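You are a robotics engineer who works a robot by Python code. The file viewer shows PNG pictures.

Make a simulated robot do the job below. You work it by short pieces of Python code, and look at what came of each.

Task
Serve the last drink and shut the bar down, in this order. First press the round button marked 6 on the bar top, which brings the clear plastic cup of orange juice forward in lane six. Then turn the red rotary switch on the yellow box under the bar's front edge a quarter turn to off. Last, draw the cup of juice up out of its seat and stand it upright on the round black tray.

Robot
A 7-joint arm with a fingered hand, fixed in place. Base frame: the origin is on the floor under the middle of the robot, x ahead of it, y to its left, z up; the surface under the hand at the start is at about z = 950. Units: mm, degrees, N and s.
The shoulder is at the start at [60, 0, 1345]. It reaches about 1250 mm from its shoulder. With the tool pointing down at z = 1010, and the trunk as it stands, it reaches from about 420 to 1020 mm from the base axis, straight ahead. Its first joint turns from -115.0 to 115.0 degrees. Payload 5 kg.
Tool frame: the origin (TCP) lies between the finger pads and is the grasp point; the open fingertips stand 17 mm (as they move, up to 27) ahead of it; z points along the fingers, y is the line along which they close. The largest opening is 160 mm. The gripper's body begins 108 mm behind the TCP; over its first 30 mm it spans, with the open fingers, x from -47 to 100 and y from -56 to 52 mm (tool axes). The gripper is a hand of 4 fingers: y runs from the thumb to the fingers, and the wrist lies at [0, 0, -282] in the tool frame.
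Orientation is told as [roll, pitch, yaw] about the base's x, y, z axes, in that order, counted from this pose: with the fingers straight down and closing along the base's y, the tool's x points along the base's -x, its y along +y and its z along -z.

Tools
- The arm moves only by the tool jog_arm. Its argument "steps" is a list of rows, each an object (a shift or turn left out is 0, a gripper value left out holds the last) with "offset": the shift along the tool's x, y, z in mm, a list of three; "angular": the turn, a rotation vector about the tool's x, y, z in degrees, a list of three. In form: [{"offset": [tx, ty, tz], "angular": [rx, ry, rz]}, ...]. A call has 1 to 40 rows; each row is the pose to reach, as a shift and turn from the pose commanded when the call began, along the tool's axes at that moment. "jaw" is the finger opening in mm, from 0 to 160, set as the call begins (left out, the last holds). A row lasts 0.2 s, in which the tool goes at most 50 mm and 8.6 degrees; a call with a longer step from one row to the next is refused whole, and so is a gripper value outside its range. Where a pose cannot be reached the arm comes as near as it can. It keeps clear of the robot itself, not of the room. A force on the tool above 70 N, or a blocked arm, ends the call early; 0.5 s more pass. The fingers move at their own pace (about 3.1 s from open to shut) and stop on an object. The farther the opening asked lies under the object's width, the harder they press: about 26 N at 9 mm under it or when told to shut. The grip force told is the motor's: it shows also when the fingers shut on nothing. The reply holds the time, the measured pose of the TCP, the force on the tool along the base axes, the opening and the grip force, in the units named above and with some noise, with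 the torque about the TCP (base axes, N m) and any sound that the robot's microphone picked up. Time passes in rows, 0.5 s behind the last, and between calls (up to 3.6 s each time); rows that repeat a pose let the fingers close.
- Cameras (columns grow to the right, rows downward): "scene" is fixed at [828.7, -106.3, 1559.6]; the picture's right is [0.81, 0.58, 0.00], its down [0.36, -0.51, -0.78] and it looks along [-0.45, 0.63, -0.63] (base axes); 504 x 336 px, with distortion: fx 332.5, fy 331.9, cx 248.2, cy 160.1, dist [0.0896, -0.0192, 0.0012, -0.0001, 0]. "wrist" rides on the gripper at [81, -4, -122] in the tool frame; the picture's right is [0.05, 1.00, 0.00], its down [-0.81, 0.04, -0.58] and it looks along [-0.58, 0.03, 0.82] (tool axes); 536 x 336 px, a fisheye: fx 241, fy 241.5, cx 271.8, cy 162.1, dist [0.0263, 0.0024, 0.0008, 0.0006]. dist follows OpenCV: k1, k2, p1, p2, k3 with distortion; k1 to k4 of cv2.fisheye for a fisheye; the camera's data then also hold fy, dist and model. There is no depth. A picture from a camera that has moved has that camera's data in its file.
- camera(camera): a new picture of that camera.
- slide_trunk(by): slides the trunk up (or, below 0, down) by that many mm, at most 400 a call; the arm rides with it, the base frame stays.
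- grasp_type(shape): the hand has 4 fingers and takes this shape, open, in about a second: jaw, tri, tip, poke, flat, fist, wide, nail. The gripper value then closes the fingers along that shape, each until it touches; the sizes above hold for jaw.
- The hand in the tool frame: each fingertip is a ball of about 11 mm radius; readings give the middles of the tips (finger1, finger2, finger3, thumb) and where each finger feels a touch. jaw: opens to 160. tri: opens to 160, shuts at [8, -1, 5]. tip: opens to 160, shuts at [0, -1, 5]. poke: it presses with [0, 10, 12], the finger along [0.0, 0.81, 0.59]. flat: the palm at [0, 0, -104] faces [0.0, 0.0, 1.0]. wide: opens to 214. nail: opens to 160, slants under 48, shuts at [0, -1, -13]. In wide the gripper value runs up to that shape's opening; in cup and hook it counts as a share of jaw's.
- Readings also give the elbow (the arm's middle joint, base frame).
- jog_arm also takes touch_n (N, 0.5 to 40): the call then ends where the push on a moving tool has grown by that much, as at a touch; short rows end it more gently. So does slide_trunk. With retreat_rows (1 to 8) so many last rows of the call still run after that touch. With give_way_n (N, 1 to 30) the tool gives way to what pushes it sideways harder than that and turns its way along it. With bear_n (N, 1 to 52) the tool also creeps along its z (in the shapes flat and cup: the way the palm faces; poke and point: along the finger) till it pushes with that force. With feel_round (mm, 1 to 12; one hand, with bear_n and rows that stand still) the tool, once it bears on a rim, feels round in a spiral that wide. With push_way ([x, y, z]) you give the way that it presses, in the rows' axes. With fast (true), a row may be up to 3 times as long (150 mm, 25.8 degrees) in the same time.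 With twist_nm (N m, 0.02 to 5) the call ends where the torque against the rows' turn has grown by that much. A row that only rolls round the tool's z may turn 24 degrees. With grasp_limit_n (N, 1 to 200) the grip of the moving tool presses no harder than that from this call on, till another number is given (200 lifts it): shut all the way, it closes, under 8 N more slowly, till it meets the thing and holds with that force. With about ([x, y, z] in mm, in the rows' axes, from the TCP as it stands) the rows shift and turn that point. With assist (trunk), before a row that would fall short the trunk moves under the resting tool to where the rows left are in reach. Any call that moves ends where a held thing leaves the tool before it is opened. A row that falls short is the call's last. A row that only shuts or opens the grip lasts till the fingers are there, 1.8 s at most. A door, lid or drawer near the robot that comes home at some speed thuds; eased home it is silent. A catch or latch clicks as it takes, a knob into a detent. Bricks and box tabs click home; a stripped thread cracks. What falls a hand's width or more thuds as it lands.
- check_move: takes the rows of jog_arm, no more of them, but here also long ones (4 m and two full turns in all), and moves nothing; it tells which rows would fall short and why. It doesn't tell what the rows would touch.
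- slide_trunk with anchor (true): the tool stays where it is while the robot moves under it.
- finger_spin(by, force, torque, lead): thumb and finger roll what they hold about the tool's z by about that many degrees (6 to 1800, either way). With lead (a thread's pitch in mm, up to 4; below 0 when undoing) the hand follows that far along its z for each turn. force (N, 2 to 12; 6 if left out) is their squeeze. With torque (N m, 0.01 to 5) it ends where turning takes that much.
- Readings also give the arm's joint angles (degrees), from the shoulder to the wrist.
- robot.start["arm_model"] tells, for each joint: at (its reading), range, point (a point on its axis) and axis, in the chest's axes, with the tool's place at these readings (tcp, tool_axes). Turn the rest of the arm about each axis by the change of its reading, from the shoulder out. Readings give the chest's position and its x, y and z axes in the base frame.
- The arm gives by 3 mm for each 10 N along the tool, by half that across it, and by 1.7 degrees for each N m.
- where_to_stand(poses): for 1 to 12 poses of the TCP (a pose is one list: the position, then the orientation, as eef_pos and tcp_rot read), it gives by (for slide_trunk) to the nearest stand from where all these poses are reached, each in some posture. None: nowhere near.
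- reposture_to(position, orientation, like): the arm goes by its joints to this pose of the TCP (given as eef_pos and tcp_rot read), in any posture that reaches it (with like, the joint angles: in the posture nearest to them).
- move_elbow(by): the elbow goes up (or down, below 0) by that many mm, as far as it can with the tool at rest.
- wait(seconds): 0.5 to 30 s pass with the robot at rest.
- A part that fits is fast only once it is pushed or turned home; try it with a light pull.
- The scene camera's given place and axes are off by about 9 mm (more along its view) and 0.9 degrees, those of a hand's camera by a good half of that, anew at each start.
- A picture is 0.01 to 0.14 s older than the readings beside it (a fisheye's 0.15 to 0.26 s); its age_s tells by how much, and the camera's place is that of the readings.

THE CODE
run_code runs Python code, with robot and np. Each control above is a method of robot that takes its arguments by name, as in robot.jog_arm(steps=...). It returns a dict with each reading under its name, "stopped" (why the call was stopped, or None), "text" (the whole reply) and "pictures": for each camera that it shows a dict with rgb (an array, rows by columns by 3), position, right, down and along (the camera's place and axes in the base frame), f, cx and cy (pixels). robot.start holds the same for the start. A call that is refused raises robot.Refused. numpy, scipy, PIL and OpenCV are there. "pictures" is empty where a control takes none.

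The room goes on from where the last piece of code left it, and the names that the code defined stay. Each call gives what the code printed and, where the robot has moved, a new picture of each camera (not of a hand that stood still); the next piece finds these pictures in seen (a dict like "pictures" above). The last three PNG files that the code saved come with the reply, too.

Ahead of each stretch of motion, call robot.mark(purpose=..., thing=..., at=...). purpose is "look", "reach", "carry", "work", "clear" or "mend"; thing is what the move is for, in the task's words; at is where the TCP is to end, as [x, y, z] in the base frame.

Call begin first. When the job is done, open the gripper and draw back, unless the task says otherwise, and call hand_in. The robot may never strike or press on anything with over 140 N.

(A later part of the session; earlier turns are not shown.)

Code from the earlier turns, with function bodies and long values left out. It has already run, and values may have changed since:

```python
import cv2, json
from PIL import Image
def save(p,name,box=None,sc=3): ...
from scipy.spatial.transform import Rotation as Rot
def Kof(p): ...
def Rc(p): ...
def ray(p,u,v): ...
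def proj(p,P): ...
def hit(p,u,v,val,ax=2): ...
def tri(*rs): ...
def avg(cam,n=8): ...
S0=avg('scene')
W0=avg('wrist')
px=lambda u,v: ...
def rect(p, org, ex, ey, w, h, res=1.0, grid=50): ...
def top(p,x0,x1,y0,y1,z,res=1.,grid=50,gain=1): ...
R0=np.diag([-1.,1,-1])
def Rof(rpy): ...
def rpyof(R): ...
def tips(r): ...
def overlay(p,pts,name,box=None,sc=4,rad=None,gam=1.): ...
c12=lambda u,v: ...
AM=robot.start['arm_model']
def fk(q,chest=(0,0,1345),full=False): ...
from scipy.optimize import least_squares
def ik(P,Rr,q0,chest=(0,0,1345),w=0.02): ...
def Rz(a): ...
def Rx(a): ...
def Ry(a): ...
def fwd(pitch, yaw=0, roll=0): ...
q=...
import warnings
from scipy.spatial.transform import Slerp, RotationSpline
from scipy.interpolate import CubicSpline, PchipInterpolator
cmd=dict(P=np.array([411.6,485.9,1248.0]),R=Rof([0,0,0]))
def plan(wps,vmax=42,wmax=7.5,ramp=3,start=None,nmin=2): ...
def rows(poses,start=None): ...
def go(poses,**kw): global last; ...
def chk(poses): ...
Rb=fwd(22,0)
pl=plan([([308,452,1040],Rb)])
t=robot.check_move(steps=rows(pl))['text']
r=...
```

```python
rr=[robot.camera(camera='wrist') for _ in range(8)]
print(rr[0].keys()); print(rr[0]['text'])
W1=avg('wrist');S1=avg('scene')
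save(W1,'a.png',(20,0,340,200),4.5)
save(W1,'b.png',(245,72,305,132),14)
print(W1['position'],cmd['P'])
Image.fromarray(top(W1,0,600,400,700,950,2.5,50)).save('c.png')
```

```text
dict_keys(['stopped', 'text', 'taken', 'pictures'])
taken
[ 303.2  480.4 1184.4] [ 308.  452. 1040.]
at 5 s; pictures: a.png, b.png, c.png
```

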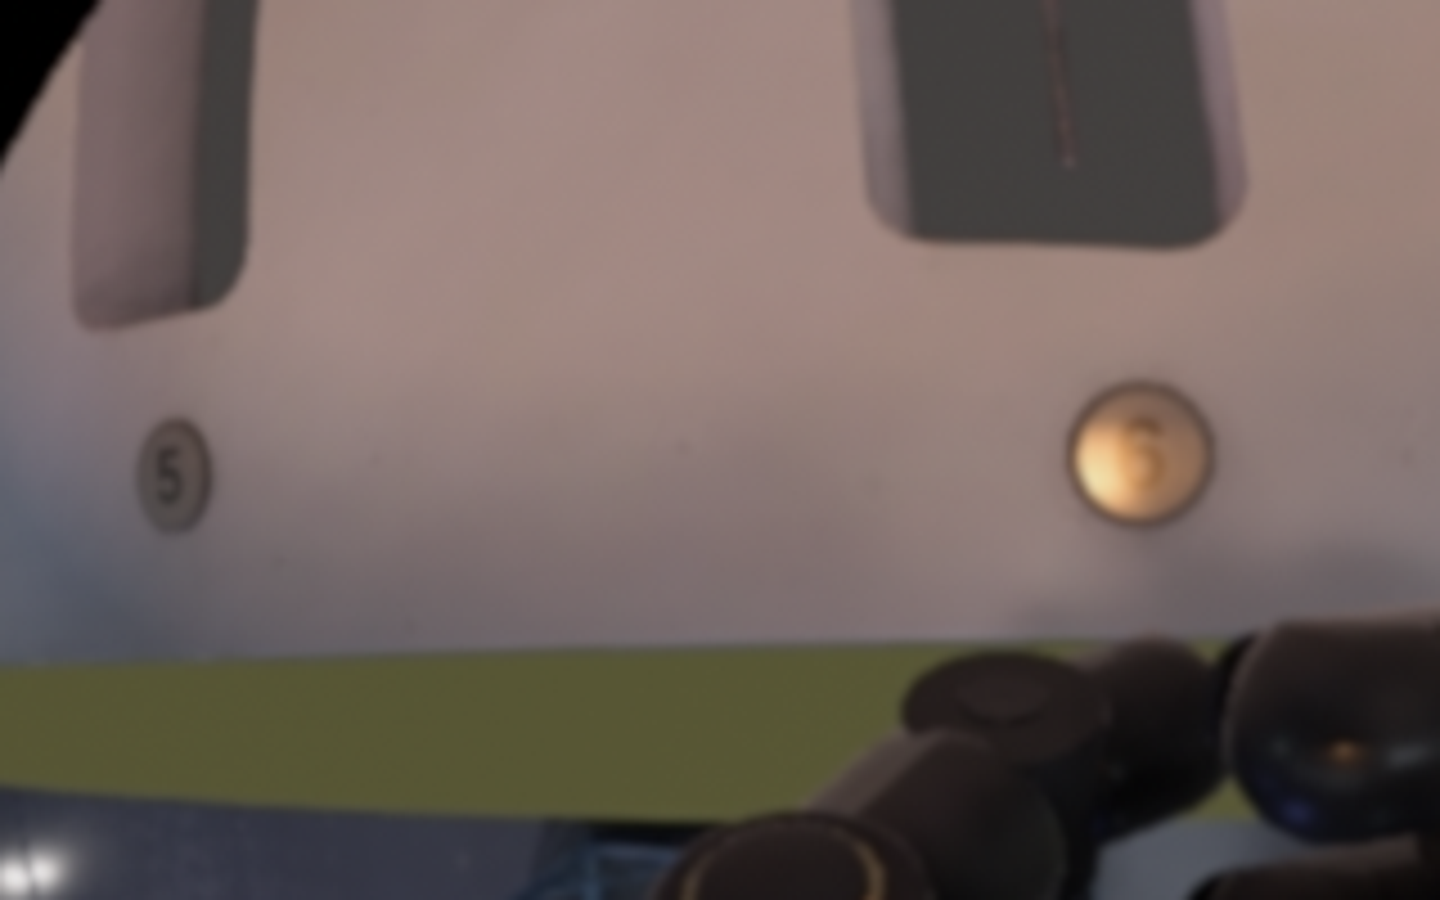

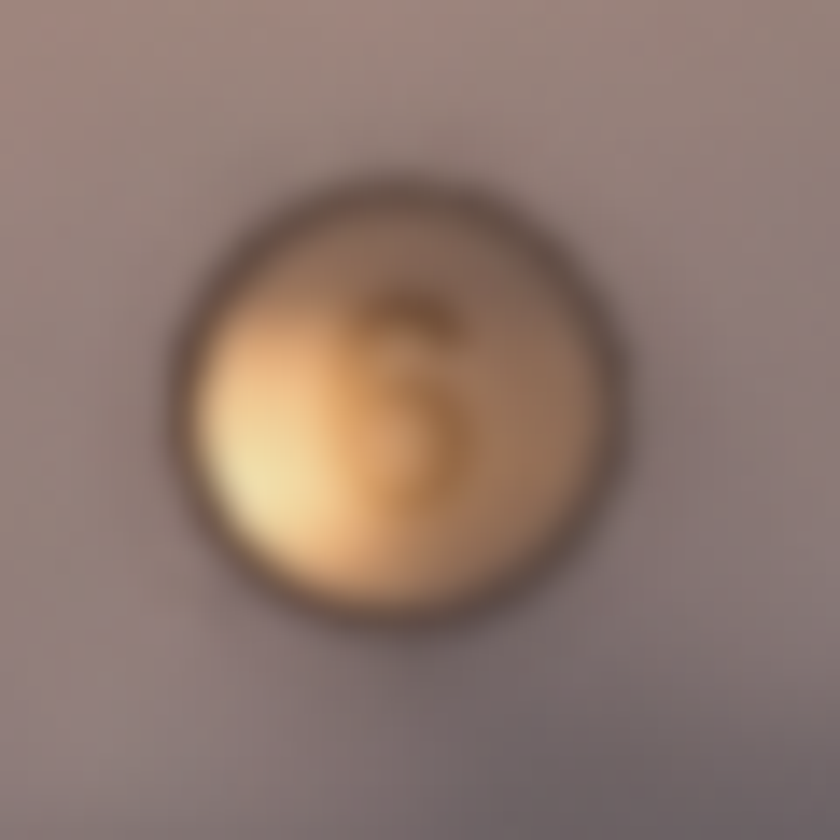

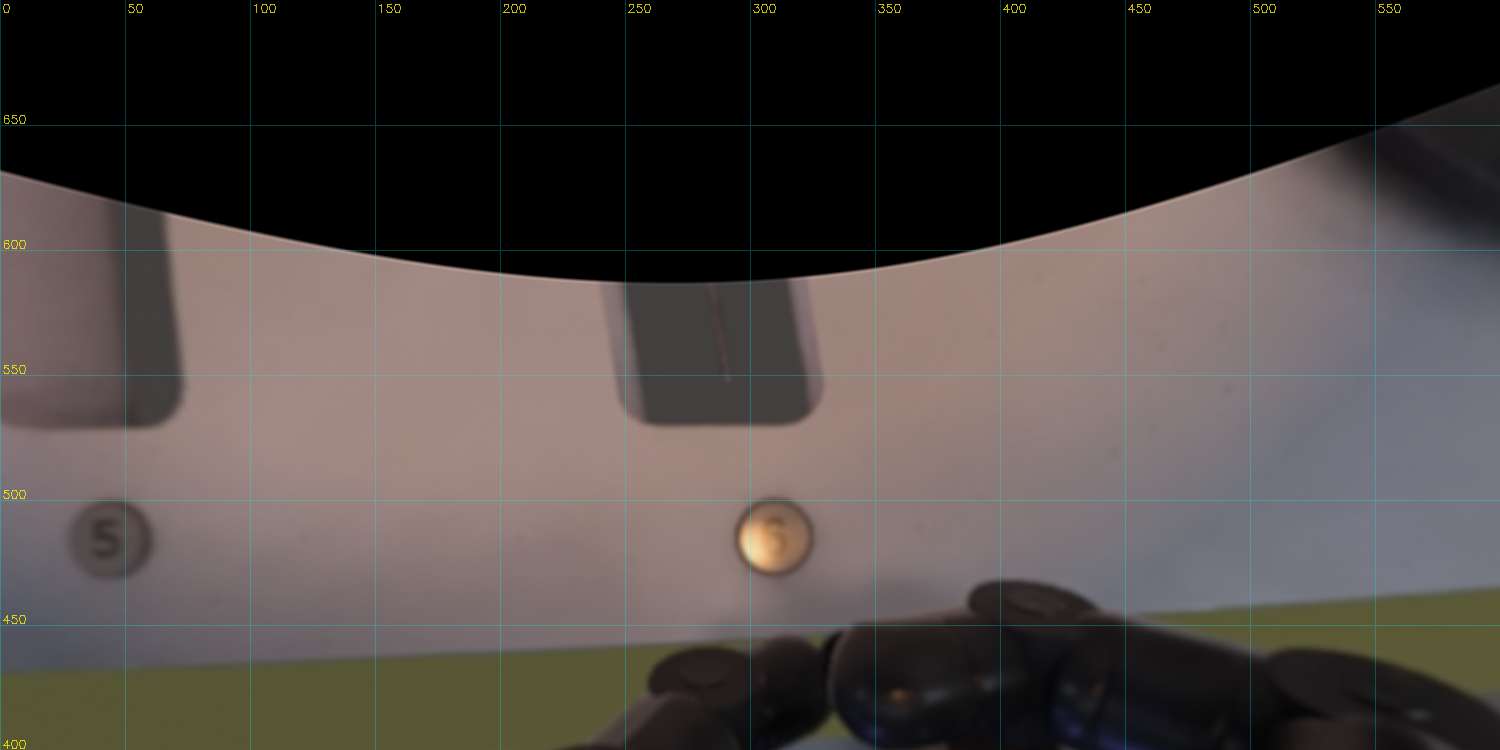

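```python
r1=last
def corr(p,x):
    q=dict(p);Rm=Rc(p);q['position']=p['position']+Rm@x[:3];Rn=Rm@Rot.from_rotvec(np.radians(x[3:6])).as_matrix()
    q['right'],q['down'],q['along']=Rn.T;return q
cr=lambda box,sc:(lambda u,v:np.array([box[0]+(u+.5)/sc-.5,box[1]+(v+.5)/sc-.5]))
# pixel of a feature picked in a rectified view
rp=lambda p,x,y:proj(p,[x,y,950])[0]
a=cr((20,0),4.5);b=cr((80,90),3.6);c=cr((200,0),10);d9=cr((90,85),9)
obs=[ # cam, picture, feature, pixel, sigma
 ('s',S0,'b6',d9(1202,604),.3),('s',S0,'b5',d9(648,342),.3),
 ('w',W0,'b6',np.array(px(846,11)),.7),('w',W1,'b6',cr((245,72),14)(399,405),.3),('w',W1,'b5',a(175,475),.4),
 ('s',S0,'stain',rp(S0,950,834),1),('w',W0,'stain',rp(W0,972,852),2),
 ('s',S0,'c6',rp(S0,315,551),.7),('w',W0,'c6',rp(W0,330,546),1.2),('w',W1,'c6',rp(W1,324.5,534.5),1),
]
t0=tips(robot.start);t1=tips(r1)
Pw1=W1['position']
known=[('w',W0,t0[3],b(216,232),1.5),('w',W0,t0[0]+[0,0,2],b(1208,133),2.5),('w',W0,t0[1]+[0,0,2],b(1160,268),2.5),('w',W0,t0[2]+[0,0,2],b(1115,382),2.5),
 ('w',W1,t1[3],a(1150,718),1.5),
 ('s',S0,t0[3],c(254,840),.8),('s',S0,t0[0]+[0,0,2],c(630,543),.8),('s',S0,t0[1]+[0,0,2],c(733,572),.8),('s',S0,t0[2]+[0,0,2],c(840,602),.8)]
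feat0=dict(b6=[308,495],b5=[40,495],stain=[955,840],c6=[322,545])
free0={}
def BA():
    names=list(feat0);fn=list(free0)
    def un(x):
        F={n:np.r_[x[13+2*i:15+2*i],x[12]] for i,n in enumerate(names)};o=13+2*len(names)
        F.update({n:x[o+3*i:o+3*i+3] for i,n in enumerate(fn)});return F
    def f(x):
        X={'s':x[:6],'w':x[6:12]};F=un(x);e=[x[:3]/[5,5,8],x[3:6]/.6,x[6:9]/3.5,x[9:12]/.4,[(x[12]-950)/zs]]
        for k,p,n,uv,sg in obs:e.append((proj(corr(p,X[k]),F[n])[0]-uv)/sg)
        for k,p,P,uv,sg in known:e.append((proj(corr(p,X[k]),P)[0]-uv)/sg)
        return np.concatenate(e)
    x0=np.r_[np.zeros(12),950,np.ravel([feat0[n] for n in names]),np.ravel([free0[n] for n in fn])]
    s=least_squares(f,x0);C=np.linalg.inv(s.jac.T@s.jac)
    print('s',s.x[:6],'w',s.x[6:12]);print(un(s.x));print('sd',np.sqrt(np.diag(C))[12:]);print('res',s.fun[13:])
    return s.x[:6],s.x[6:12],un(s.x)
zs=4
XS,XW,F=BA()
print(proj(W1,t1[3]),a(1150,718))
```

```text
s [ 3.9 -3.1 -4.4 -0.5 -0.2 -0.5] w [-2.6 -3.6 -3.1  0.8 -0.3  0.2]
{'b6': array([305.6, 492.6, 951.5]), 'b5': array([ 38.8, 492.7, 951.5]), 'stain': array([950.9, 835.7, 951.5]), 'c6': array([320.7, 541.8, 951.5])}
sd [2.2 0.6 0.6 2.5 1.4 4.7 6.7 1.  1.1]
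res [-0.2 -0.2 -0.2  0.6 -0.7 -0.8  0.3 -0.2 -0.1 -0.2 -0.  -0.1 -0.1  0.2
 -0.1  0.   0.1  0.2 -0.1  0.   0.7 -0.4 -0.1 -0.2 -0.1 -0.1 -0.1  0.2
 -0.7  1.5  0.8 -0.7  0.3  0.4 -0.   0.   0.  -0.4]
[[268.6 152.4]] [275.2 159.2]
at 5 s; pictures: none, as the robot has not moved
```

```python
robot.mark(purpose='reach',thing='round button marked 6',at=[306,492,977])
r=go(plan([([306.5,486,1000],Rb),([306.5,492.2,977],Rb)],vmax=25,ramp=2))
print(tips(r)[3])
e=np.array([305.6,492.6])-tips(r)[3][:2];print('off',e)
if np.linalg.norm(e)<4 and r['stopped'] is None:
    P=cmd['P']+np.r_[e*.7,0]
    robot.mark(purpose='work',thing='round button marked 6',at=[306,492,961])
    dn=[(P+[0,0,-z],Rb) for z in(4,8,10.5,13,15.5,18,20.5,23)]
    up=[(P+[0,-y,-23+z],Rb) for y,z in((0,8),(2,22),(8,36))]
    r=go(dn+up,touch_n=10,retreat_rows=3)
```

```text
time: 6.6
eef_pos: [306.2, 492.5, 977.3]
tcp_rot: [0.0, 22.0, -89.8]
force: [-0.3, -0.2, -0.2]
moment: [0.01, -0.02, 0.01]
width: 0.1
finger_force: 0.2
shape: poke
fingertips: [[30.6, 14.2, -38.4], [-0.4, 13.5, -38.9], [-29.9, 15.2, -39.2], [-0.6, -0.5, 3.7]]
joint angles: [-24.2, 49.6, 37.4, 132.0, 47.0, -17.5, -1.2]
elbow: [416.7, 191.8, 1640.1]
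joints allow a turn about the tool's z of: [220.0, -310.0]
trunk travel left (down, up): [-700.0, 290.0]
chest position: [0.4, 0.9, 1344.3]
chest axes: [[1.0, 0.0, 0.0], [0.0, 1.0, -0.0003], [0.0, 0.0003, 1.0]]
err [-0.3  0.3  0.3] [-0.   0.   0.2]
[305.7 493.3 973.6]
off [-0.1 -0.7]
time: 9.4
eef_pos: [306.7, 482.9, 1004.9]
tcp_rot: [0.1, 22.0, -89.8]
force: [-0.1, -0.2, 1.0]
moment: [0.04, 0.03, 0.01]
width: 0.1
finger_force: 0.2
shape: poke
fingertips: [[30.6, 14.2, -38.4], [-0.4, 13.5, -38.9], [-29.9, 15.2, -39.2], [-0.1, -0.1, 4.6]]
joint angles: [-24.1, 44.9, 37.1, 133.7, 48.7, -14.5, -1.2]
elbow: [394.1, 178.0, 1673.0]
joints allow a turn about the tool's z of: [220.0, -310.0]
a touch in row 5; it went on from row 9
trunk travel left (down, up): [-700.0, 290.0]
chest position: [-0.4, -0.4, 1344.4]
chest axes: [[1.0, 0.0, 0.0], [0.0, 1.0, -0.0003], [0.0, 0.0003, 1.0]]
heard: click
err [ 0.3 -0.8 14.9] [ 0.  -0.1  0.2]
at 10 s; pictures: scene, wrist
```

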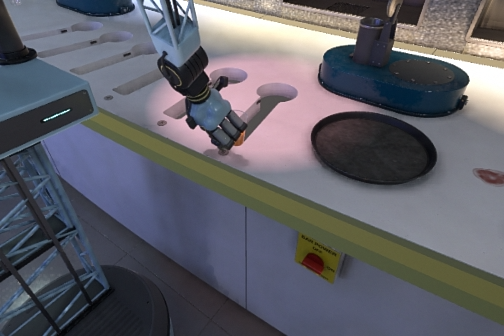

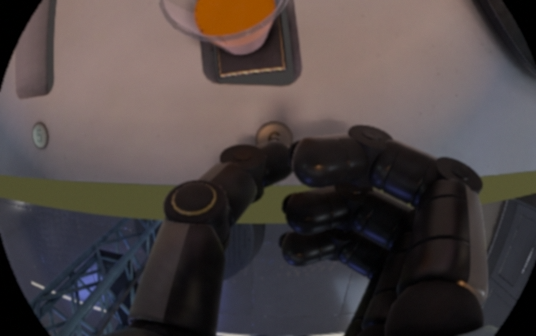

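```python
cmd['P']=np.array([306.5,483.2,1004.7]);r2=last
W2=avg('wrist');S2=avg('scene')
print(np.abs(W2['rgb'][:90,150:310].astype(int)-seen['wrist']['rgb'][:90,150:310]).mean())
save(W2,'a.png',(140,0,330,160),7)
save(S2,'b.png',(180,60,320,180),8)
Sc=corr(S0,XS)
for y in(490,505,520):
    print(y,[hit(Sc,*c12(*uv),y,1) for uv in[(178,560),(635,830),(728,465),(410,560)]])
print([hit(Sc,*px(*uv),0) for uv in[(740,925),(300,620),(860,1005)]])
Image.fromarray(top(Sc,-100,1000,300,1100,951.5,1.4,50)).save('c.png')
```

```text
5.156666666666666
490 [array([585.2, 490. , 639.1]), array([714.6, 490. , 641.3]), array([712.5, 490. , 789.1]), array([646. , 490. , 693.2])]
505 [array([579. , 505. , 615.8]), array([711.6, 505. , 618. ]), array([709.5, 505. , 769.6]), array([641.2, 505. , 671.2])]
520 [array([572.7, 520. , 592.5]), array([708.6, 520. , 594.7]), array([706.5, 520. , 750.1]), array([636.5, 520. , 649.2])]
[array([356.4, 543.3,   0. ]), array([-772.6,  529.7,    0. ]), array([570.6, 553.9,   0. ])]
at 10 s; pictures: a.png, b.png, c.png
```

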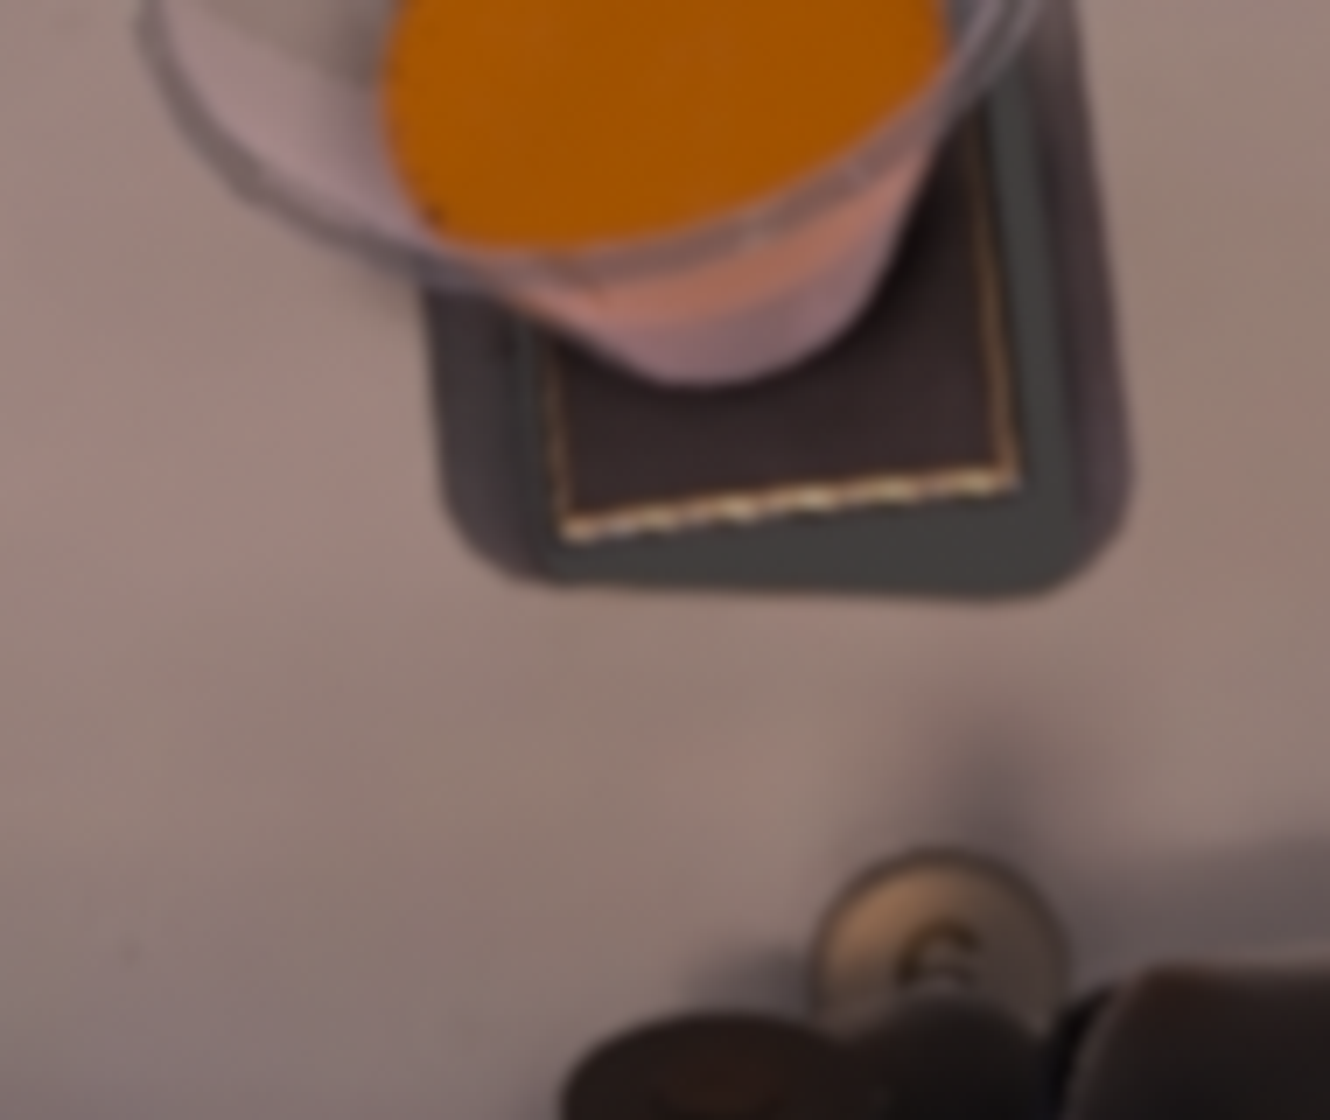

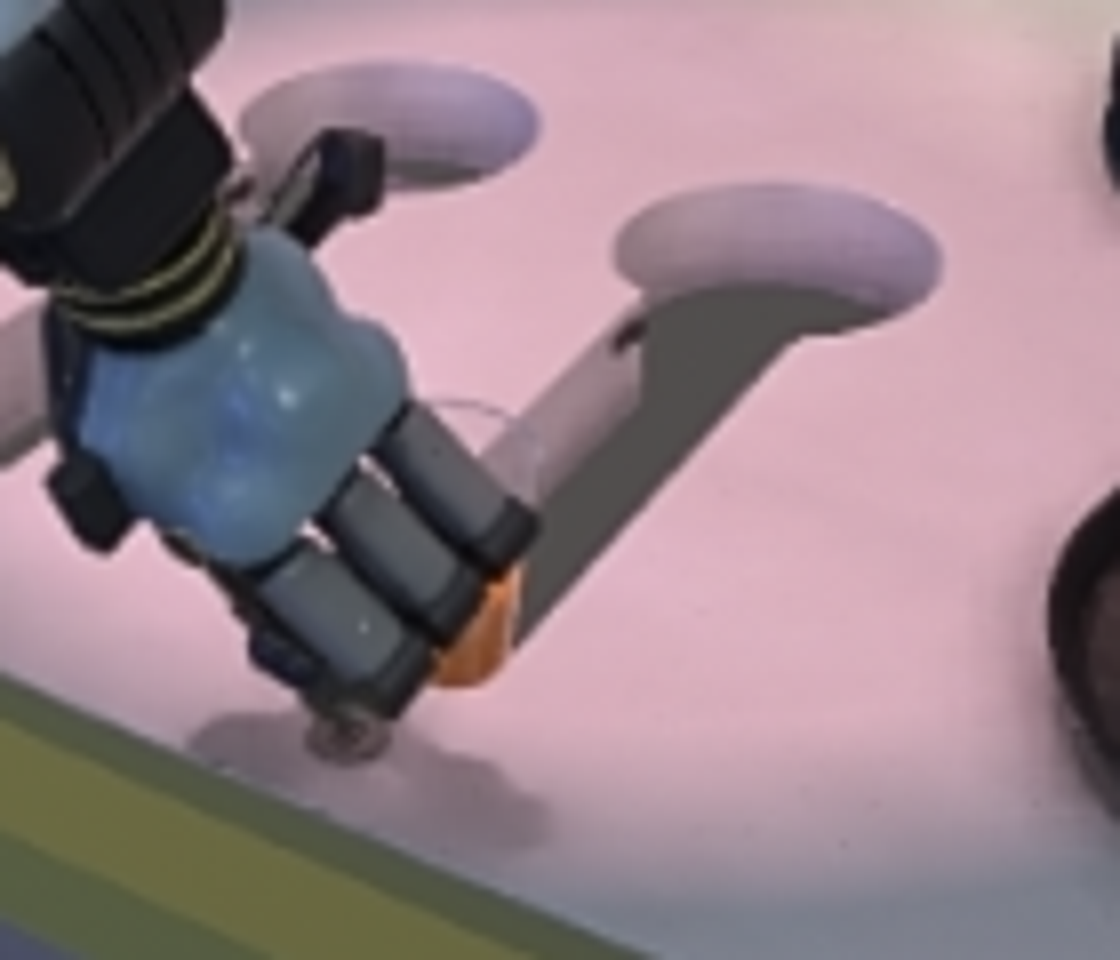

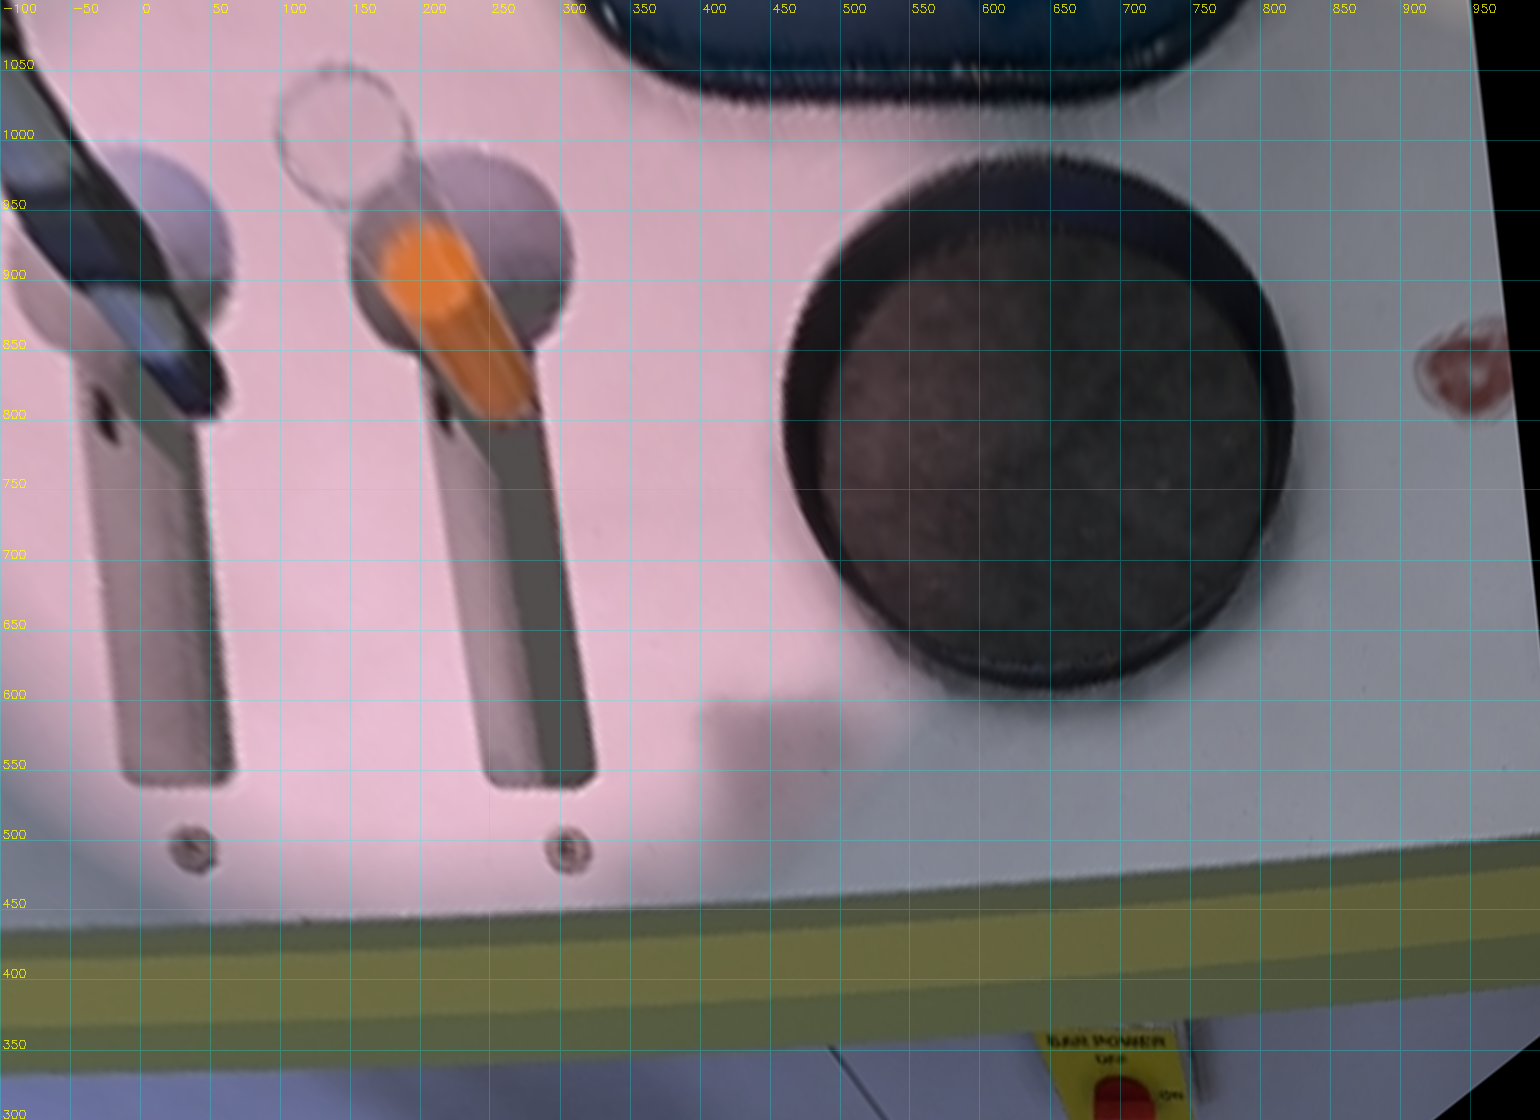

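```python
W2b=avg('wrist',4);print(np.abs(W2['rgb'][:90,150:310].astype(int)-W2b['rgb'][:90,150:310]).mean())
Rs=fwd(90,3,90)
wps=[([385,405,1025],fwd(32,2,12)),([540,350,955],fwd(58,3,45)),([630,350,810],fwd(80,3,76)),([645,375,680],Rs)]
pl=plan(wps,vmax=46)
chk(pl)
ext=pl+[(np.array([640,500,655.]),Rs),(np.array([640,500,655.]),fwd(90,3,45)),(np.array([640,500,655.]),fwd(90,3,-5))]
chk(ext)
q=np.array(r2['joint angles'])
hb=np.array([[x,y,z] for x in(-50,50) for y in(-57,84) for z in(-167,17)]+[[100,0,-122]])
for P,Rr in ext:
    q,e=ik(P,Rr,q);H=P+hb@Rr.T
    edge=405+np.clip(H[:,0]-300,0,None)*.065
    dist=np.hypot(np.clip(edge-H[:,1],0,None),np.clip(np.maximum(H[:,2]-955,880-H[:,2]),0,None)).min()
    print(P,q,round(e,1),fk(q,full=True)[2][3],round(dist))
```

```text
4.4816666666666665
19 would fall short: row 17, 19 (row 17: the arm would meet the robot's body; short by 9.0 mm and 1.0 degrees; the last pose is in reach with the trunk moved by -50.0 mm; with assist the robot looks for a place from which the rows are in reach)
fingertips at the last pose, as now bent (base frame): [[677.0, 338.0, 665.0], [647.0, 336.0, 666.0], [617.0, 335.0, 665.0], [645.0, 380.0, 680.0]]
22 would fall short: row 17, 19, 20, 21, 22 (row 17: the arm would meet the robot's body; short by 9.0 mm and 1.0 degrees; the last pose is in reach with the trunk moved by -100.0 mm; with assist the robot looks for a place from which the rows are in reach)
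fingertips at the last pose, as now bent (base frame): [[654.0, 462.0, 686.0], [656.0, 462.0, 657.0], [660.0, 462.0, 627.0], [640.0, 505.0, 655.0]]
[ 313.5  475.  1007.7] [-20.7  45.4  38.9 134.5  46.8 -15.   -0.5] 0.0 [ 405.3  158.9 1671.4] 17
[ 333.   452.4 1015.2] [-12.1  46.7  42.9 136.4  42.3 -15.4   0.6] 0.0 [ 430.1  109.3 1664.4] 21
[ 361.4  422.6 1022.7] [ -0.9  49.2  47.3 138.   37.  -15.1   1. ] 0.0 [ 456.6   37.6 1648.9] 35
[ 394.1  400.2 1024.7] [  9.4  53.5  50.5 137.6  32.9 -13.2   0.7] 0.0 [ 477.3  -35.3 1620. ] 47
[ 423.   385.7 1019.7] [ 16.6  58.3  51.9 135.5  30.8  -9.6   0.3] 0.0 [ 490.   -93.1 1584.9] 52
[ 451.7  372.9 1009.9] [ 22.3  63.4  52.4 132.6  29.4  -5.8  -0.3] 0.0 [ 496.9 -142.9 1544.6] 52
[479.4 362.3 996.4] [ 26.8  68.7  52.4 129.2  28.8  -2.   -0.7] 0.0 [ 499.1 -184.  1501.3] 50
[505.5 354.7 980.5] [ 30.2  74.1  52.2 125.4  28.7   1.7  -0.9] 0.0 [ 498.2 -216.2 1456.4] 56
[529.2 350.6 963.6] [ 32.8  79.4  52.1 121.4  29.1   5.2  -0.9] 0.0 [ 494.8 -240.4 1410.7] 54
[550.2 350.  946.1] [ 33.8  83.7  51.3 116.8  30.2  10.    0.1] 0.0 [ 493.4 -250.  1373.2] 52
[570.9 350.  924.5] [ 33.3  87.2  49.7 111.   31.3  16.5   2.3] 0.0 [ 495.7 -247.6 1341.5] 39
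[590.6 350.  898.8] [ 32.6  91.1  48.2 104.8  32.4  23.    4.7] 0.0 [ 497.4 -241.5 1306.2] 31
[608.  350.  869.8] [31.6 95.5 46.8 98.2 33.4 29.4  7.4] 0.0 [ 497.2 -232.4 1267.9] 37
[621.9 350.  838.3] [ 30.5 100.1  45.6  91.4  34.4  35.6  10.3] 0.0 [ 494.3 -220.6 1227.3] 43
[631.3 350.1 803.7] [ 29.2 105.1  44.7  84.1  35.3  41.8  13.6] 0.0 [ 488.4 -204.9 1185. ] 51
[638.6 355.9 761.4] [ 26.  110.6  43.8  74.4  35.6  49.4  17.8] 0.0 [ 483.2 -173.3 1140.2] 75
[643.1 365.2 720.7] [ 22.2 116.2  43.9  64.2  36.   56.2  21.9] 0.0 [ 473.1 -136.4 1096.5] 109
[644.8 372.4 690.9] [ 18.8 120.7  44.5  55.6  36.4  61.5  25.1] 0.0 [ 461.3 -104.7 1063.9] 137
[645. 375. 680.] [ 17.3 122.4  44.8  52.1  36.6  63.5  26.4] 0.0 [ 455.7  -91.8 1051.8] 147
[640. 500. 655.] [  0.9 128.2  52.2  37.5  40.4  63.1  28.5] 0.0 [ 436.5   27.8 1015.8] 168
[640. 500. 655.] [  2.5 129.9  57.7  37.5  33.   61.7 -14.4] 0.0 [ 429.3   20.2 1007.2] 149
[640. 500. 655.] [  4.1 132.1  64.4  37.5  24.   60.4 -61.7] 0.0 [419.7  12.9 996.7] 135
at 10 s; pictures: scene, wrist
```

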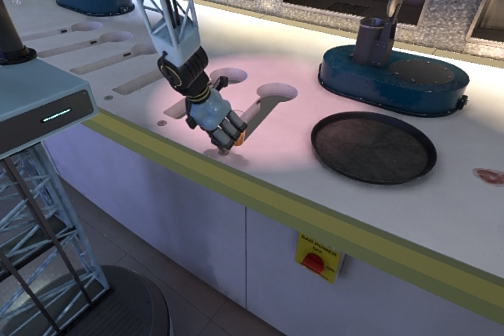

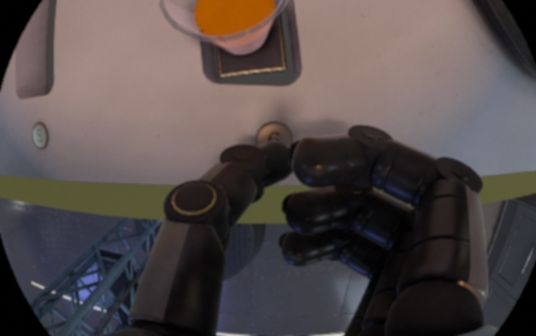

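```python
pose=lambda P,Rr:[float(x) for x in P]+[float(x) for x in rpyof(Rr)]
sw=[pose([645,375,680],Rs),pose([636,505,645],Rs),pose([636,505,645],fwd(89,3,45)),pose([636,505,645],fwd(89,3,-5))]
print(robot.where_to_stand(poses=sw)['text'])
cp=[pose([283,585,1020],fwd(70,-15)),pose([283,520,1045],fwd(70,-15)),pose([283,585,1110],fwd(70,-15)),pose([650,770,1050],fwd(70,-35))]
print(robot.where_to_stand(poses=cp)['text'])
wps=[([385,400,1030],fwd(32,2,12)),([545,335,975],fwd(62,3,50)),([645,355,875],Rs)]
pl=plan(wps,vmax=46)
chk(pl)
def clear(pl):
    o=[]
    for P,Rr in pl:
        H=P+hb@Rr.T;edge=405+np.clip(H[:,0]-300,0,None)*.065
        o.append(round(np.hypot(np.clip(edge-H[:,1],0,None),np.clip(np.maximum(H[:,2]-955,880-H[:,2]),0,None)).min()))
    return o
print(clear(pl))
```

```text
by: -300.0
by: 0.0
18 every row is in reach
fingertips at the last pose, as now bent (base frame): [[677.0, 318.0, 860.0], [647.0, 316.0, 861.0], [617.0, 315.0, 860.0], [644.0, 360.0, 875.0]]
[17, 22, 40, 54, 61, 63, 64, 70, 72, 69, 67, 66, 65, 64, 59, 58, 56, 55]
at 10 s; pictures: scene, wrist
```

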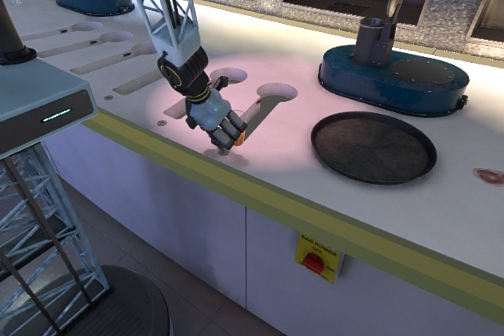

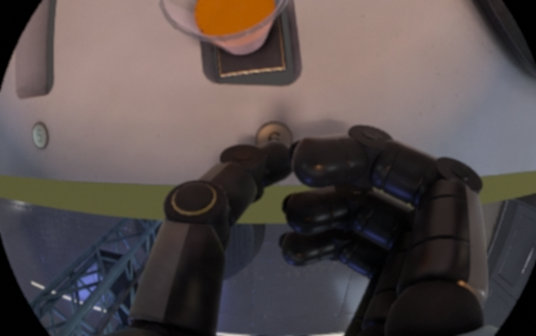

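```python
wps=[([400,405,1025],fwd(38,2,20)),([645,362,975],Rs)]
pl=plan(wps,vmax=46)
print(clear(pl))
t=robot.check_move(steps=rows(pl))['text'];print(t)
if t.startswith('every row'):
    robot.mark(purpose='reach',thing='red rotary switch',at=[645,362,675])
    r=go(pl)
    if r['stopped'] is None:
        S3=avg('scene');r3=r
        r=robot.slide_trunk(by=-300);last=r;print(r['text'])
        cmd['P']=cmd['P']+[0,0,-300]
```

```text
[15, 16, 32, 41, 47, 55, 48, 44, 42, 42, 45, 48, 51, 51, 51, 50, 48]
every row is in reach
fingertips at the last pose, as now bent (base frame): [[677.0, 325.0, 960.0], [647.0, 323.0, 961.0], [617.0, 322.0, 960.0], [644.0, 367.0, 975.0]]
time: 13.4
eef_pos: [645.5, 362.5, 974.9]
tcp_rot: [-89.8, 0.0, -176.8]
force: [0.0, 0.0, 0.6]
moment: [0.01, -0.03, 0.0]
width: 0.1
finger_force: 0.1
shape: poke
fingertips: [[30.6, 14.2, -38.4], [-0.4, 13.5, -38.9], [-29.9, 15.2, -39.2], [-0.1, -0.1, 4.6]]
joint angles: [37.5, 102.5, 58.0, 95.5, 26.4, 39.0, 38.5]
elbow: [464.5, -262.8, 1213.8]
joints allow a turn about the tool's z of: [160.0, -20.0]
trunk travel left (down, up): [-700.0, 290.0]
chest position: [-0.3, -0.8, 1344.8]
chest axes: [[1.0, 0.0, -0.0001], [0.0, 1.0, 0.0], [0.0001, 0.0, 1.0]]
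err [ 0.5  0.5 -0.1] [-0.2 -0.   0.2]
time: 16.8
eef_pos: [644.9, 361.6, 744.4]
tcp_rot: [-89.8, 0.1, -176.8]
force: [-0.9, -0.3, 0.6]
moment: [0.01, 0.01, 0.02]
width: 0.1
finger_force: 0.1
shape: poke
fingertips: [[30.6, 14.2, -38.4], [-0.4, 13.5, -38.9], [-29.9, 15.2, -39.2], [-0.1, -0.1, 4.6]]
joint angles: [37.5, 102.8, 58.3, 95.5, 25.9, 38.8, 38.7]
elbow: [464.8, -263.5, 983.7]
out of reach, approached as far as the arm can: row 1 (row 1: the arm would meet the robot's body; short by 70.0 mm and 0.0 degrees)
trunk travel left (down, up): [-469.0, 521.0]
chest position: [-0.0, -0.7, 1115.0]
chest axes: [[1.0, 0.0, -0.0002], [0.0, 1.0, 0.0], [0.0002, 0.0, 1.0]]
at 17 s; pictures: scene, wrist
```

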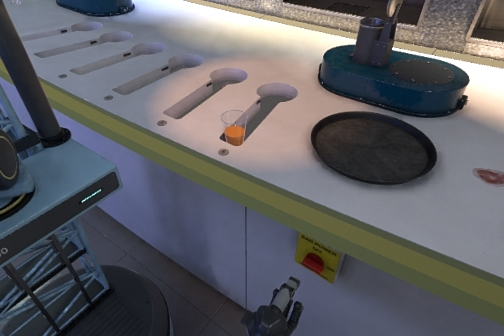

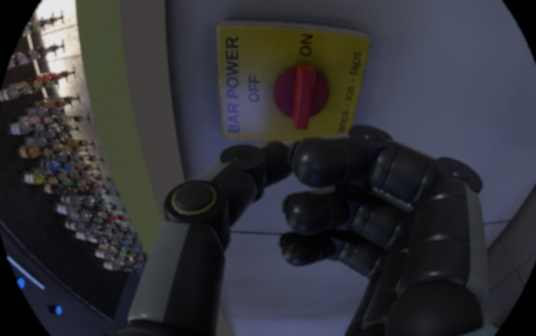

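```python
r4=last
cmd['P']=np.array([645,362,744.5])
W4=avg('wrist',12);S4=avg('scene',12)
def savg(p,name,box,sc,gam=.65):
    q=(255*(p['rgb']/255.)**gam).astype(np.uint8);save(q,name,box,sc)
savg(W4,'a.png',(205,10,385,160),7)
savg(S4,'b.png',(280,215,360,295),12)
overlay(corr(S4,XS),tips(r4),'c.png',(230,255,330,336),10,11,.6)
```

```text
at 17 s; pictures: a.png, b.png, c.png
```

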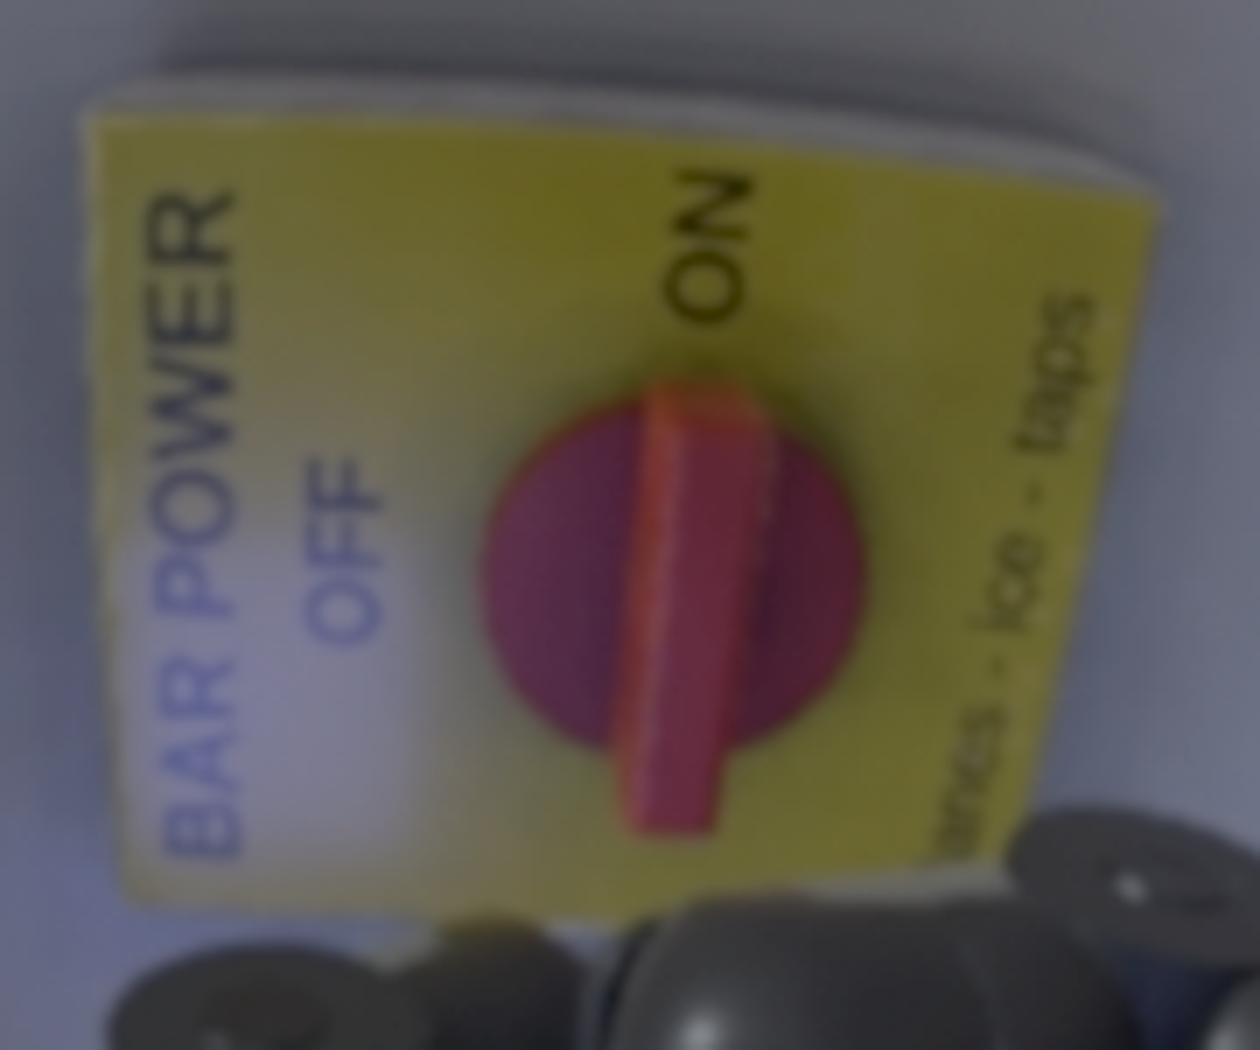

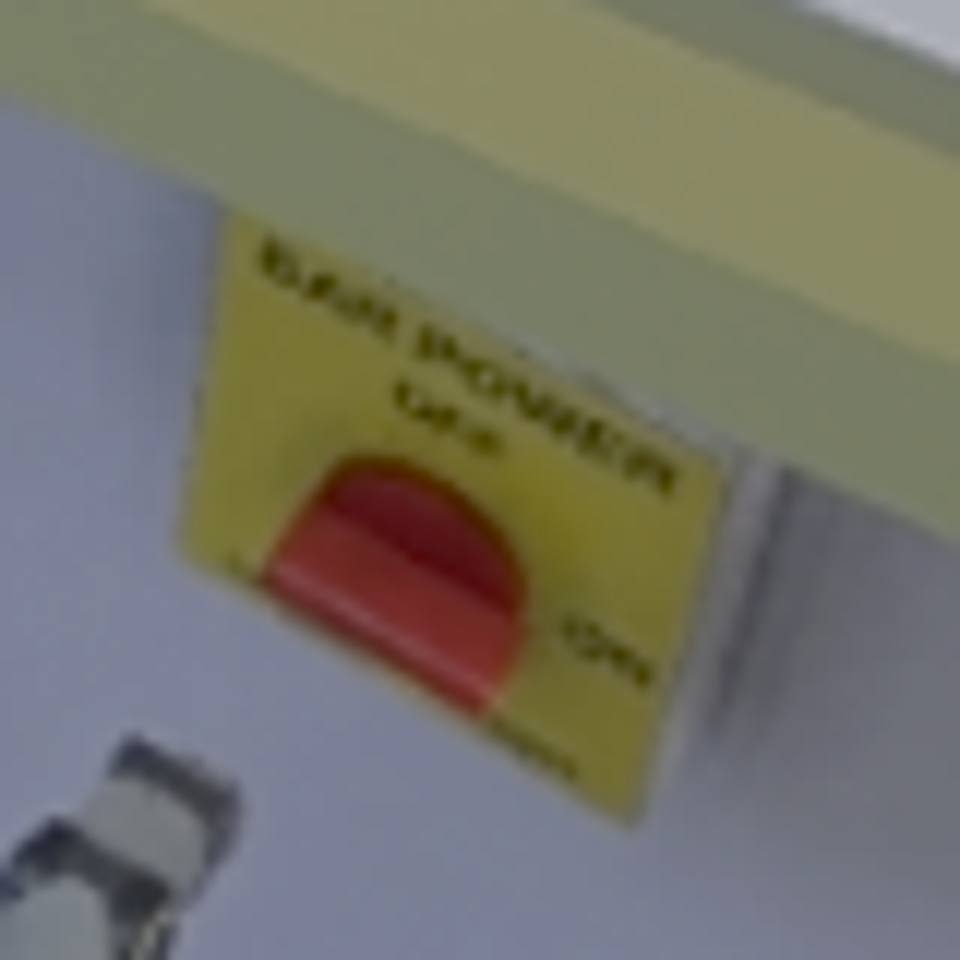

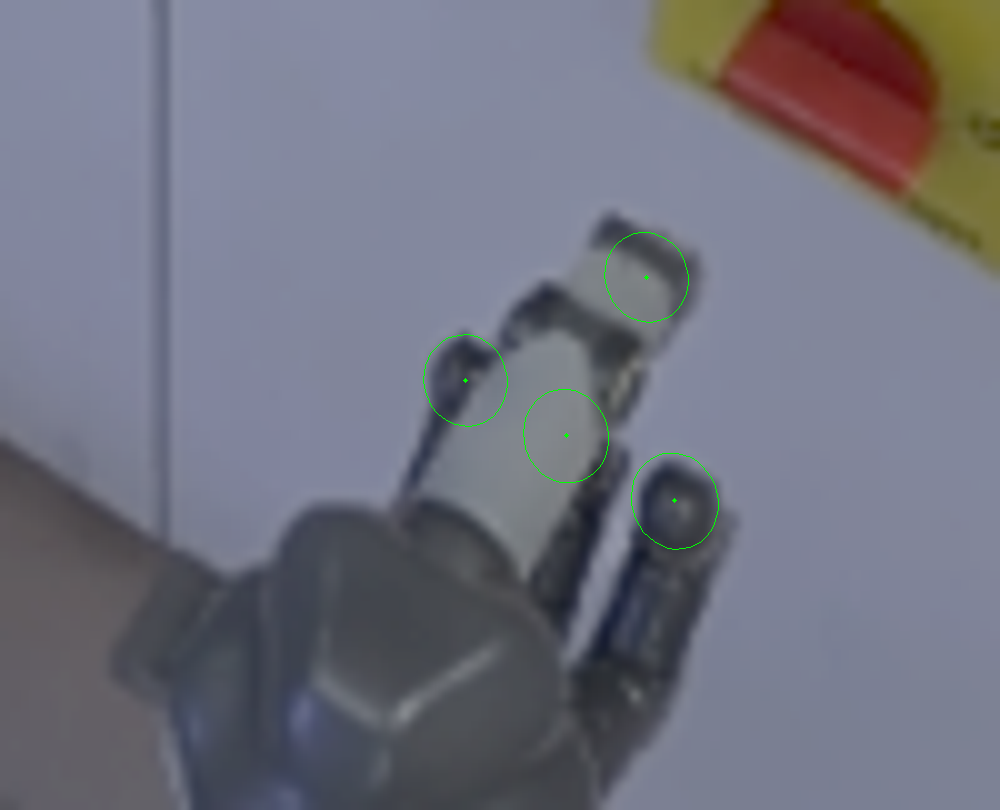

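```python
w7=cr((205,10),7);s12=cr((280,215),12);c10=cr((230,255),10)
pairs=dict(TR=((88,118),(730,462)),BR=((1160,198),(637,833)),TL=((128,905),None),ON=((708,248),(607,652)),OFF=((343,552),(446,420)),
 hR=((722,435),(483,711)),hL=((674,836),(262,582)),Rr=((190,228),(657,480)),B=((203,835),(280,264)))
Wc=corr(W4,XW);Sc=corr(S4,XS)
for n,(a_,b_) in pairs.items():
    if b_ is None: continue
    P,e=tri(ray(Wc,*w7(*a_)),ray(Sc,*s12(*b_)));print(n,P,round(e[0],1))
    free0[n]=P;obs+= [('w',W4,n,w7(*a_),.7),('s',S4,n,s12(*b_),.5)]
t4=tips(r4)
known+=[('s',S4,t4[0],c10(678,502),.8)]
zs=2
XS,XW,F=BA()
```

```text
TR [714.7 479.4 804.2] 0.2
BR [716.2 479.1 657.4] 1.1
ON [700.1 476.8 720.6] 0.2
OFF [651.8 477.7 768.5] 0.4
hR [683.3 444.7 721.1] 0.8
hL [626.2 444.3 720.9] 0.0
Rr [700.6 476.  789.8] 1.0
B [604.5 477.4 790.4] 0.5
s [ 4.3 -3.1 -3.  -0.4 -0.3 -0.5] w [-2.7 -3.6 -3.3  0.8 -0.3  0.2]
{'b6': array([305.5, 492.6, 951.5]), 'b5': array([ 38.6, 492.8, 951.5]), 'stain': array([949.7, 835. , 951.5]), 'c6': array([320.6, 541.9, 951.5]), 'TR': array([714.5, 479.5, 804.4]), 'BR': array([715.5, 479.3, 657.4]), 'ON': array([699.9, 477.2, 720.6]), 'OFF': array([651.7, 478.3, 768.6]), 'hR': array([682.6, 445. , 721. ]), 'hL': array([625.8, 444.9, 720.8]), 'Rr': array([699.9, 476. , 790. ]), 'B': array([603.9, 477.6, 790.5])}
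sd [1.2 0.5 0.5 2.  1.2 2.7 4.8 0.9 1.  0.8 2.  0.9 0.9 3.4 1.9 0.9 2.7 1.
 1.1 2.2 0.8 1.  2.5 1.  1.3 2.2 1.  0.9 2.1 0.8 1.2 1.9 0.9]
res [-0.  -0.1 -0.3  0.7 -0.6 -0.7  0.2 -0.2 -0.1 -0.3 -0.  -0.1 -0.2  0.1
 -0.   0.1  0.1  0.2 -0.1  0.  -0.   0.2  0.3  0.1  0.1 -0.3 -0.6 -0.3
 -0.   0.2  0.3  0.1  0.   0.4  0.8  0.1  0.  -0.2 -0.4 -0.1  0.   0.2
  0.3 -0.   0.  -0.3 -0.6 -0.2 -0.  -0.1 -0.2  0.   0.8 -0.4 -0.2 -0.2
 -0.2 -0.1 -0.2  0.2 -0.7  1.5  0.8 -0.8  0.3  0.3  0.  -0.1  0.1 -0.5
 -0.3  0.1]
at 17 s; pictures: none, as the robot has not moved
```

```python
Wc=corr(W4,XW);Sc=corr(S4,XS)
def front(p,y,x0=590,x1=725,z0=650,z1=810,res=5,grid=10):
    im=rect(p,[x0,y,z1],[1,0,0],[0,0,-1],x1-x0,z1-z0,res);im=(255*(im/255.)**.6).astype(np.uint8);ov=im.copy()
    for x in np.arange(x0,x1,grid):
        u=int((x-x0)*res);cv2.line(ov,(u,0),(u,ov.shape[0]),(0,255,255),1);cv2.putText(im,str(int(x)),(u+2,12),0,.4,(255,255,255),1)
    for z in np.arange(z0,z1,grid):
        v=int((z1-z)*res);cv2.line(ov,(0,v),(ov.shape[1],v),(0,255,255),1);cv2.putText(im,str(int(z)),(2,v-2),0,.4,(255,255,255),1)
    return cv2.addWeighted(im,.8,ov,.2,0)
Image.fromarray(np.hstack([front(Wc,445),front(Wc,471)])).save('a.png')
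Image.fromarray(np.hstack([front(Sc,445),front(Sc,471)])).save('b.png')
Pk=np.array([654,452,721.])
Rs0=fwd(90,0.5,90)
ap=plan([([654,410,721],Rs0),(Pk,Rs0)],vmax=30)
tn=[(Pk,fwd(90,.5,90-a)) for a in np.arange(8,97,8)]
chk(ap+tn)
q=np.array(r4['joint angles'])
for P,Rr in ap+tn:
    q,e=ik(P,Rr,q,(0,0,1115));print(P,q,round(e,1),fk(q,(0,0,1115),full=True)[2][3])
```

```text
18 every row is in reach
fingertips at the last pose, as now bent (base frame): [[666.0, 413.0, 753.0], [668.0, 413.0, 723.0], [672.0, 414.0, 693.0], [654.0, 457.0, 721.0]]
[646.5 366.9 740.5] [ 37.2 103.5  58.5  95.1  26.1  38.4  38.5] 0.0 [ 464.5 -261.4  976.5]
[650.4 381.1 730.5] [ 36.  105.   59.   93.8  26.3  37.3  37.8] 0.0 [ 466.9 -250.4  963.9]
[653.8 403.3 721.6] [ 34.4 107.   60.1  92.6  26.8  35.2  36.7] 0.0 [ 469.7 -235.4  948.2]
[654.  427.7 721. ] [ 32.5 108.2  61.4  92.   27.3  33.4  36.2] 0.0 [ 475.  -219.4  939.7]
[654.  445.5 721. ] [ 30.9 108.8  62.3  91.3  27.6  32.4  36. ] 0.0 [ 479.5 -206.6  934.9]
[654. 452. 721.] [ 30.3 109.1  62.6  91.   27.7  32.   36. ] 0.0 [ 481.1 -201.8  933.1]
[654. 452. 721.] [ 30.9 110.2  63.7  91.   24.6  31.4  30.2] 0.0 [ 476.2 -204.1  924.9]
[654. 452. 721.] [ 31.5 111.3  64.8  91.   21.4  30.9  24.6] 0.0 [ 471.4 -206.1  916.7]
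[654. 452. 721.] [ 32.  112.4  65.9  91.   18.1  30.5  19. ] 0.0 [ 466.5 -207.8  908.5]
[654. 452. 721.] [ 32.5 113.5  67.   91.   14.8  30.1  13.5] 0.0 [ 461.6 -209.2  900.5]
[654. 452. 721.] [ 33.  114.6  68.   91.   11.4  29.8   8. ] 0.0 [ 456.7 -210.4  892.5]
[654. 452. 721.] [ 33.5 115.7  69.1  91.    8.1  29.6   2.5] 0.0 [ 451.7 -211.2  884.6]
[654. 452. 721.] [ 34.  116.8  70.1  91.    4.7  29.4  -2.9] 0.0 [ 446.7 -211.7  876.8]
[654. 452. 721.] [ 34.4 117.9  71.2  91.    1.3  29.4  -8.4] 0.0 [ 441.6 -212.   869. ]
[654. 452. 721.] [ 34.8 119.   72.2  91.   -2.1  29.4 -13.8] 0.0 [ 436.5 -212.   861.3]
[654. 452. 721.] [ 35.2 120.1  73.2  91.   -5.5  29.5 -19.2] 0.0 [ 431.3 -211.8  853.6]
[654. 452. 721.] [ 35.6 121.3  74.3  91.   -8.8  29.6 -24.7] 0.0 [ 426.1 -211.3  845.9]
[654. 452. 721.] [ 36.  122.4  75.3  91.  -12.2  29.8 -30.2] 0.0 [ 420.8 -210.5  838.3]
at 17 s; pictures: scene, wrist, a.png, b.png
```

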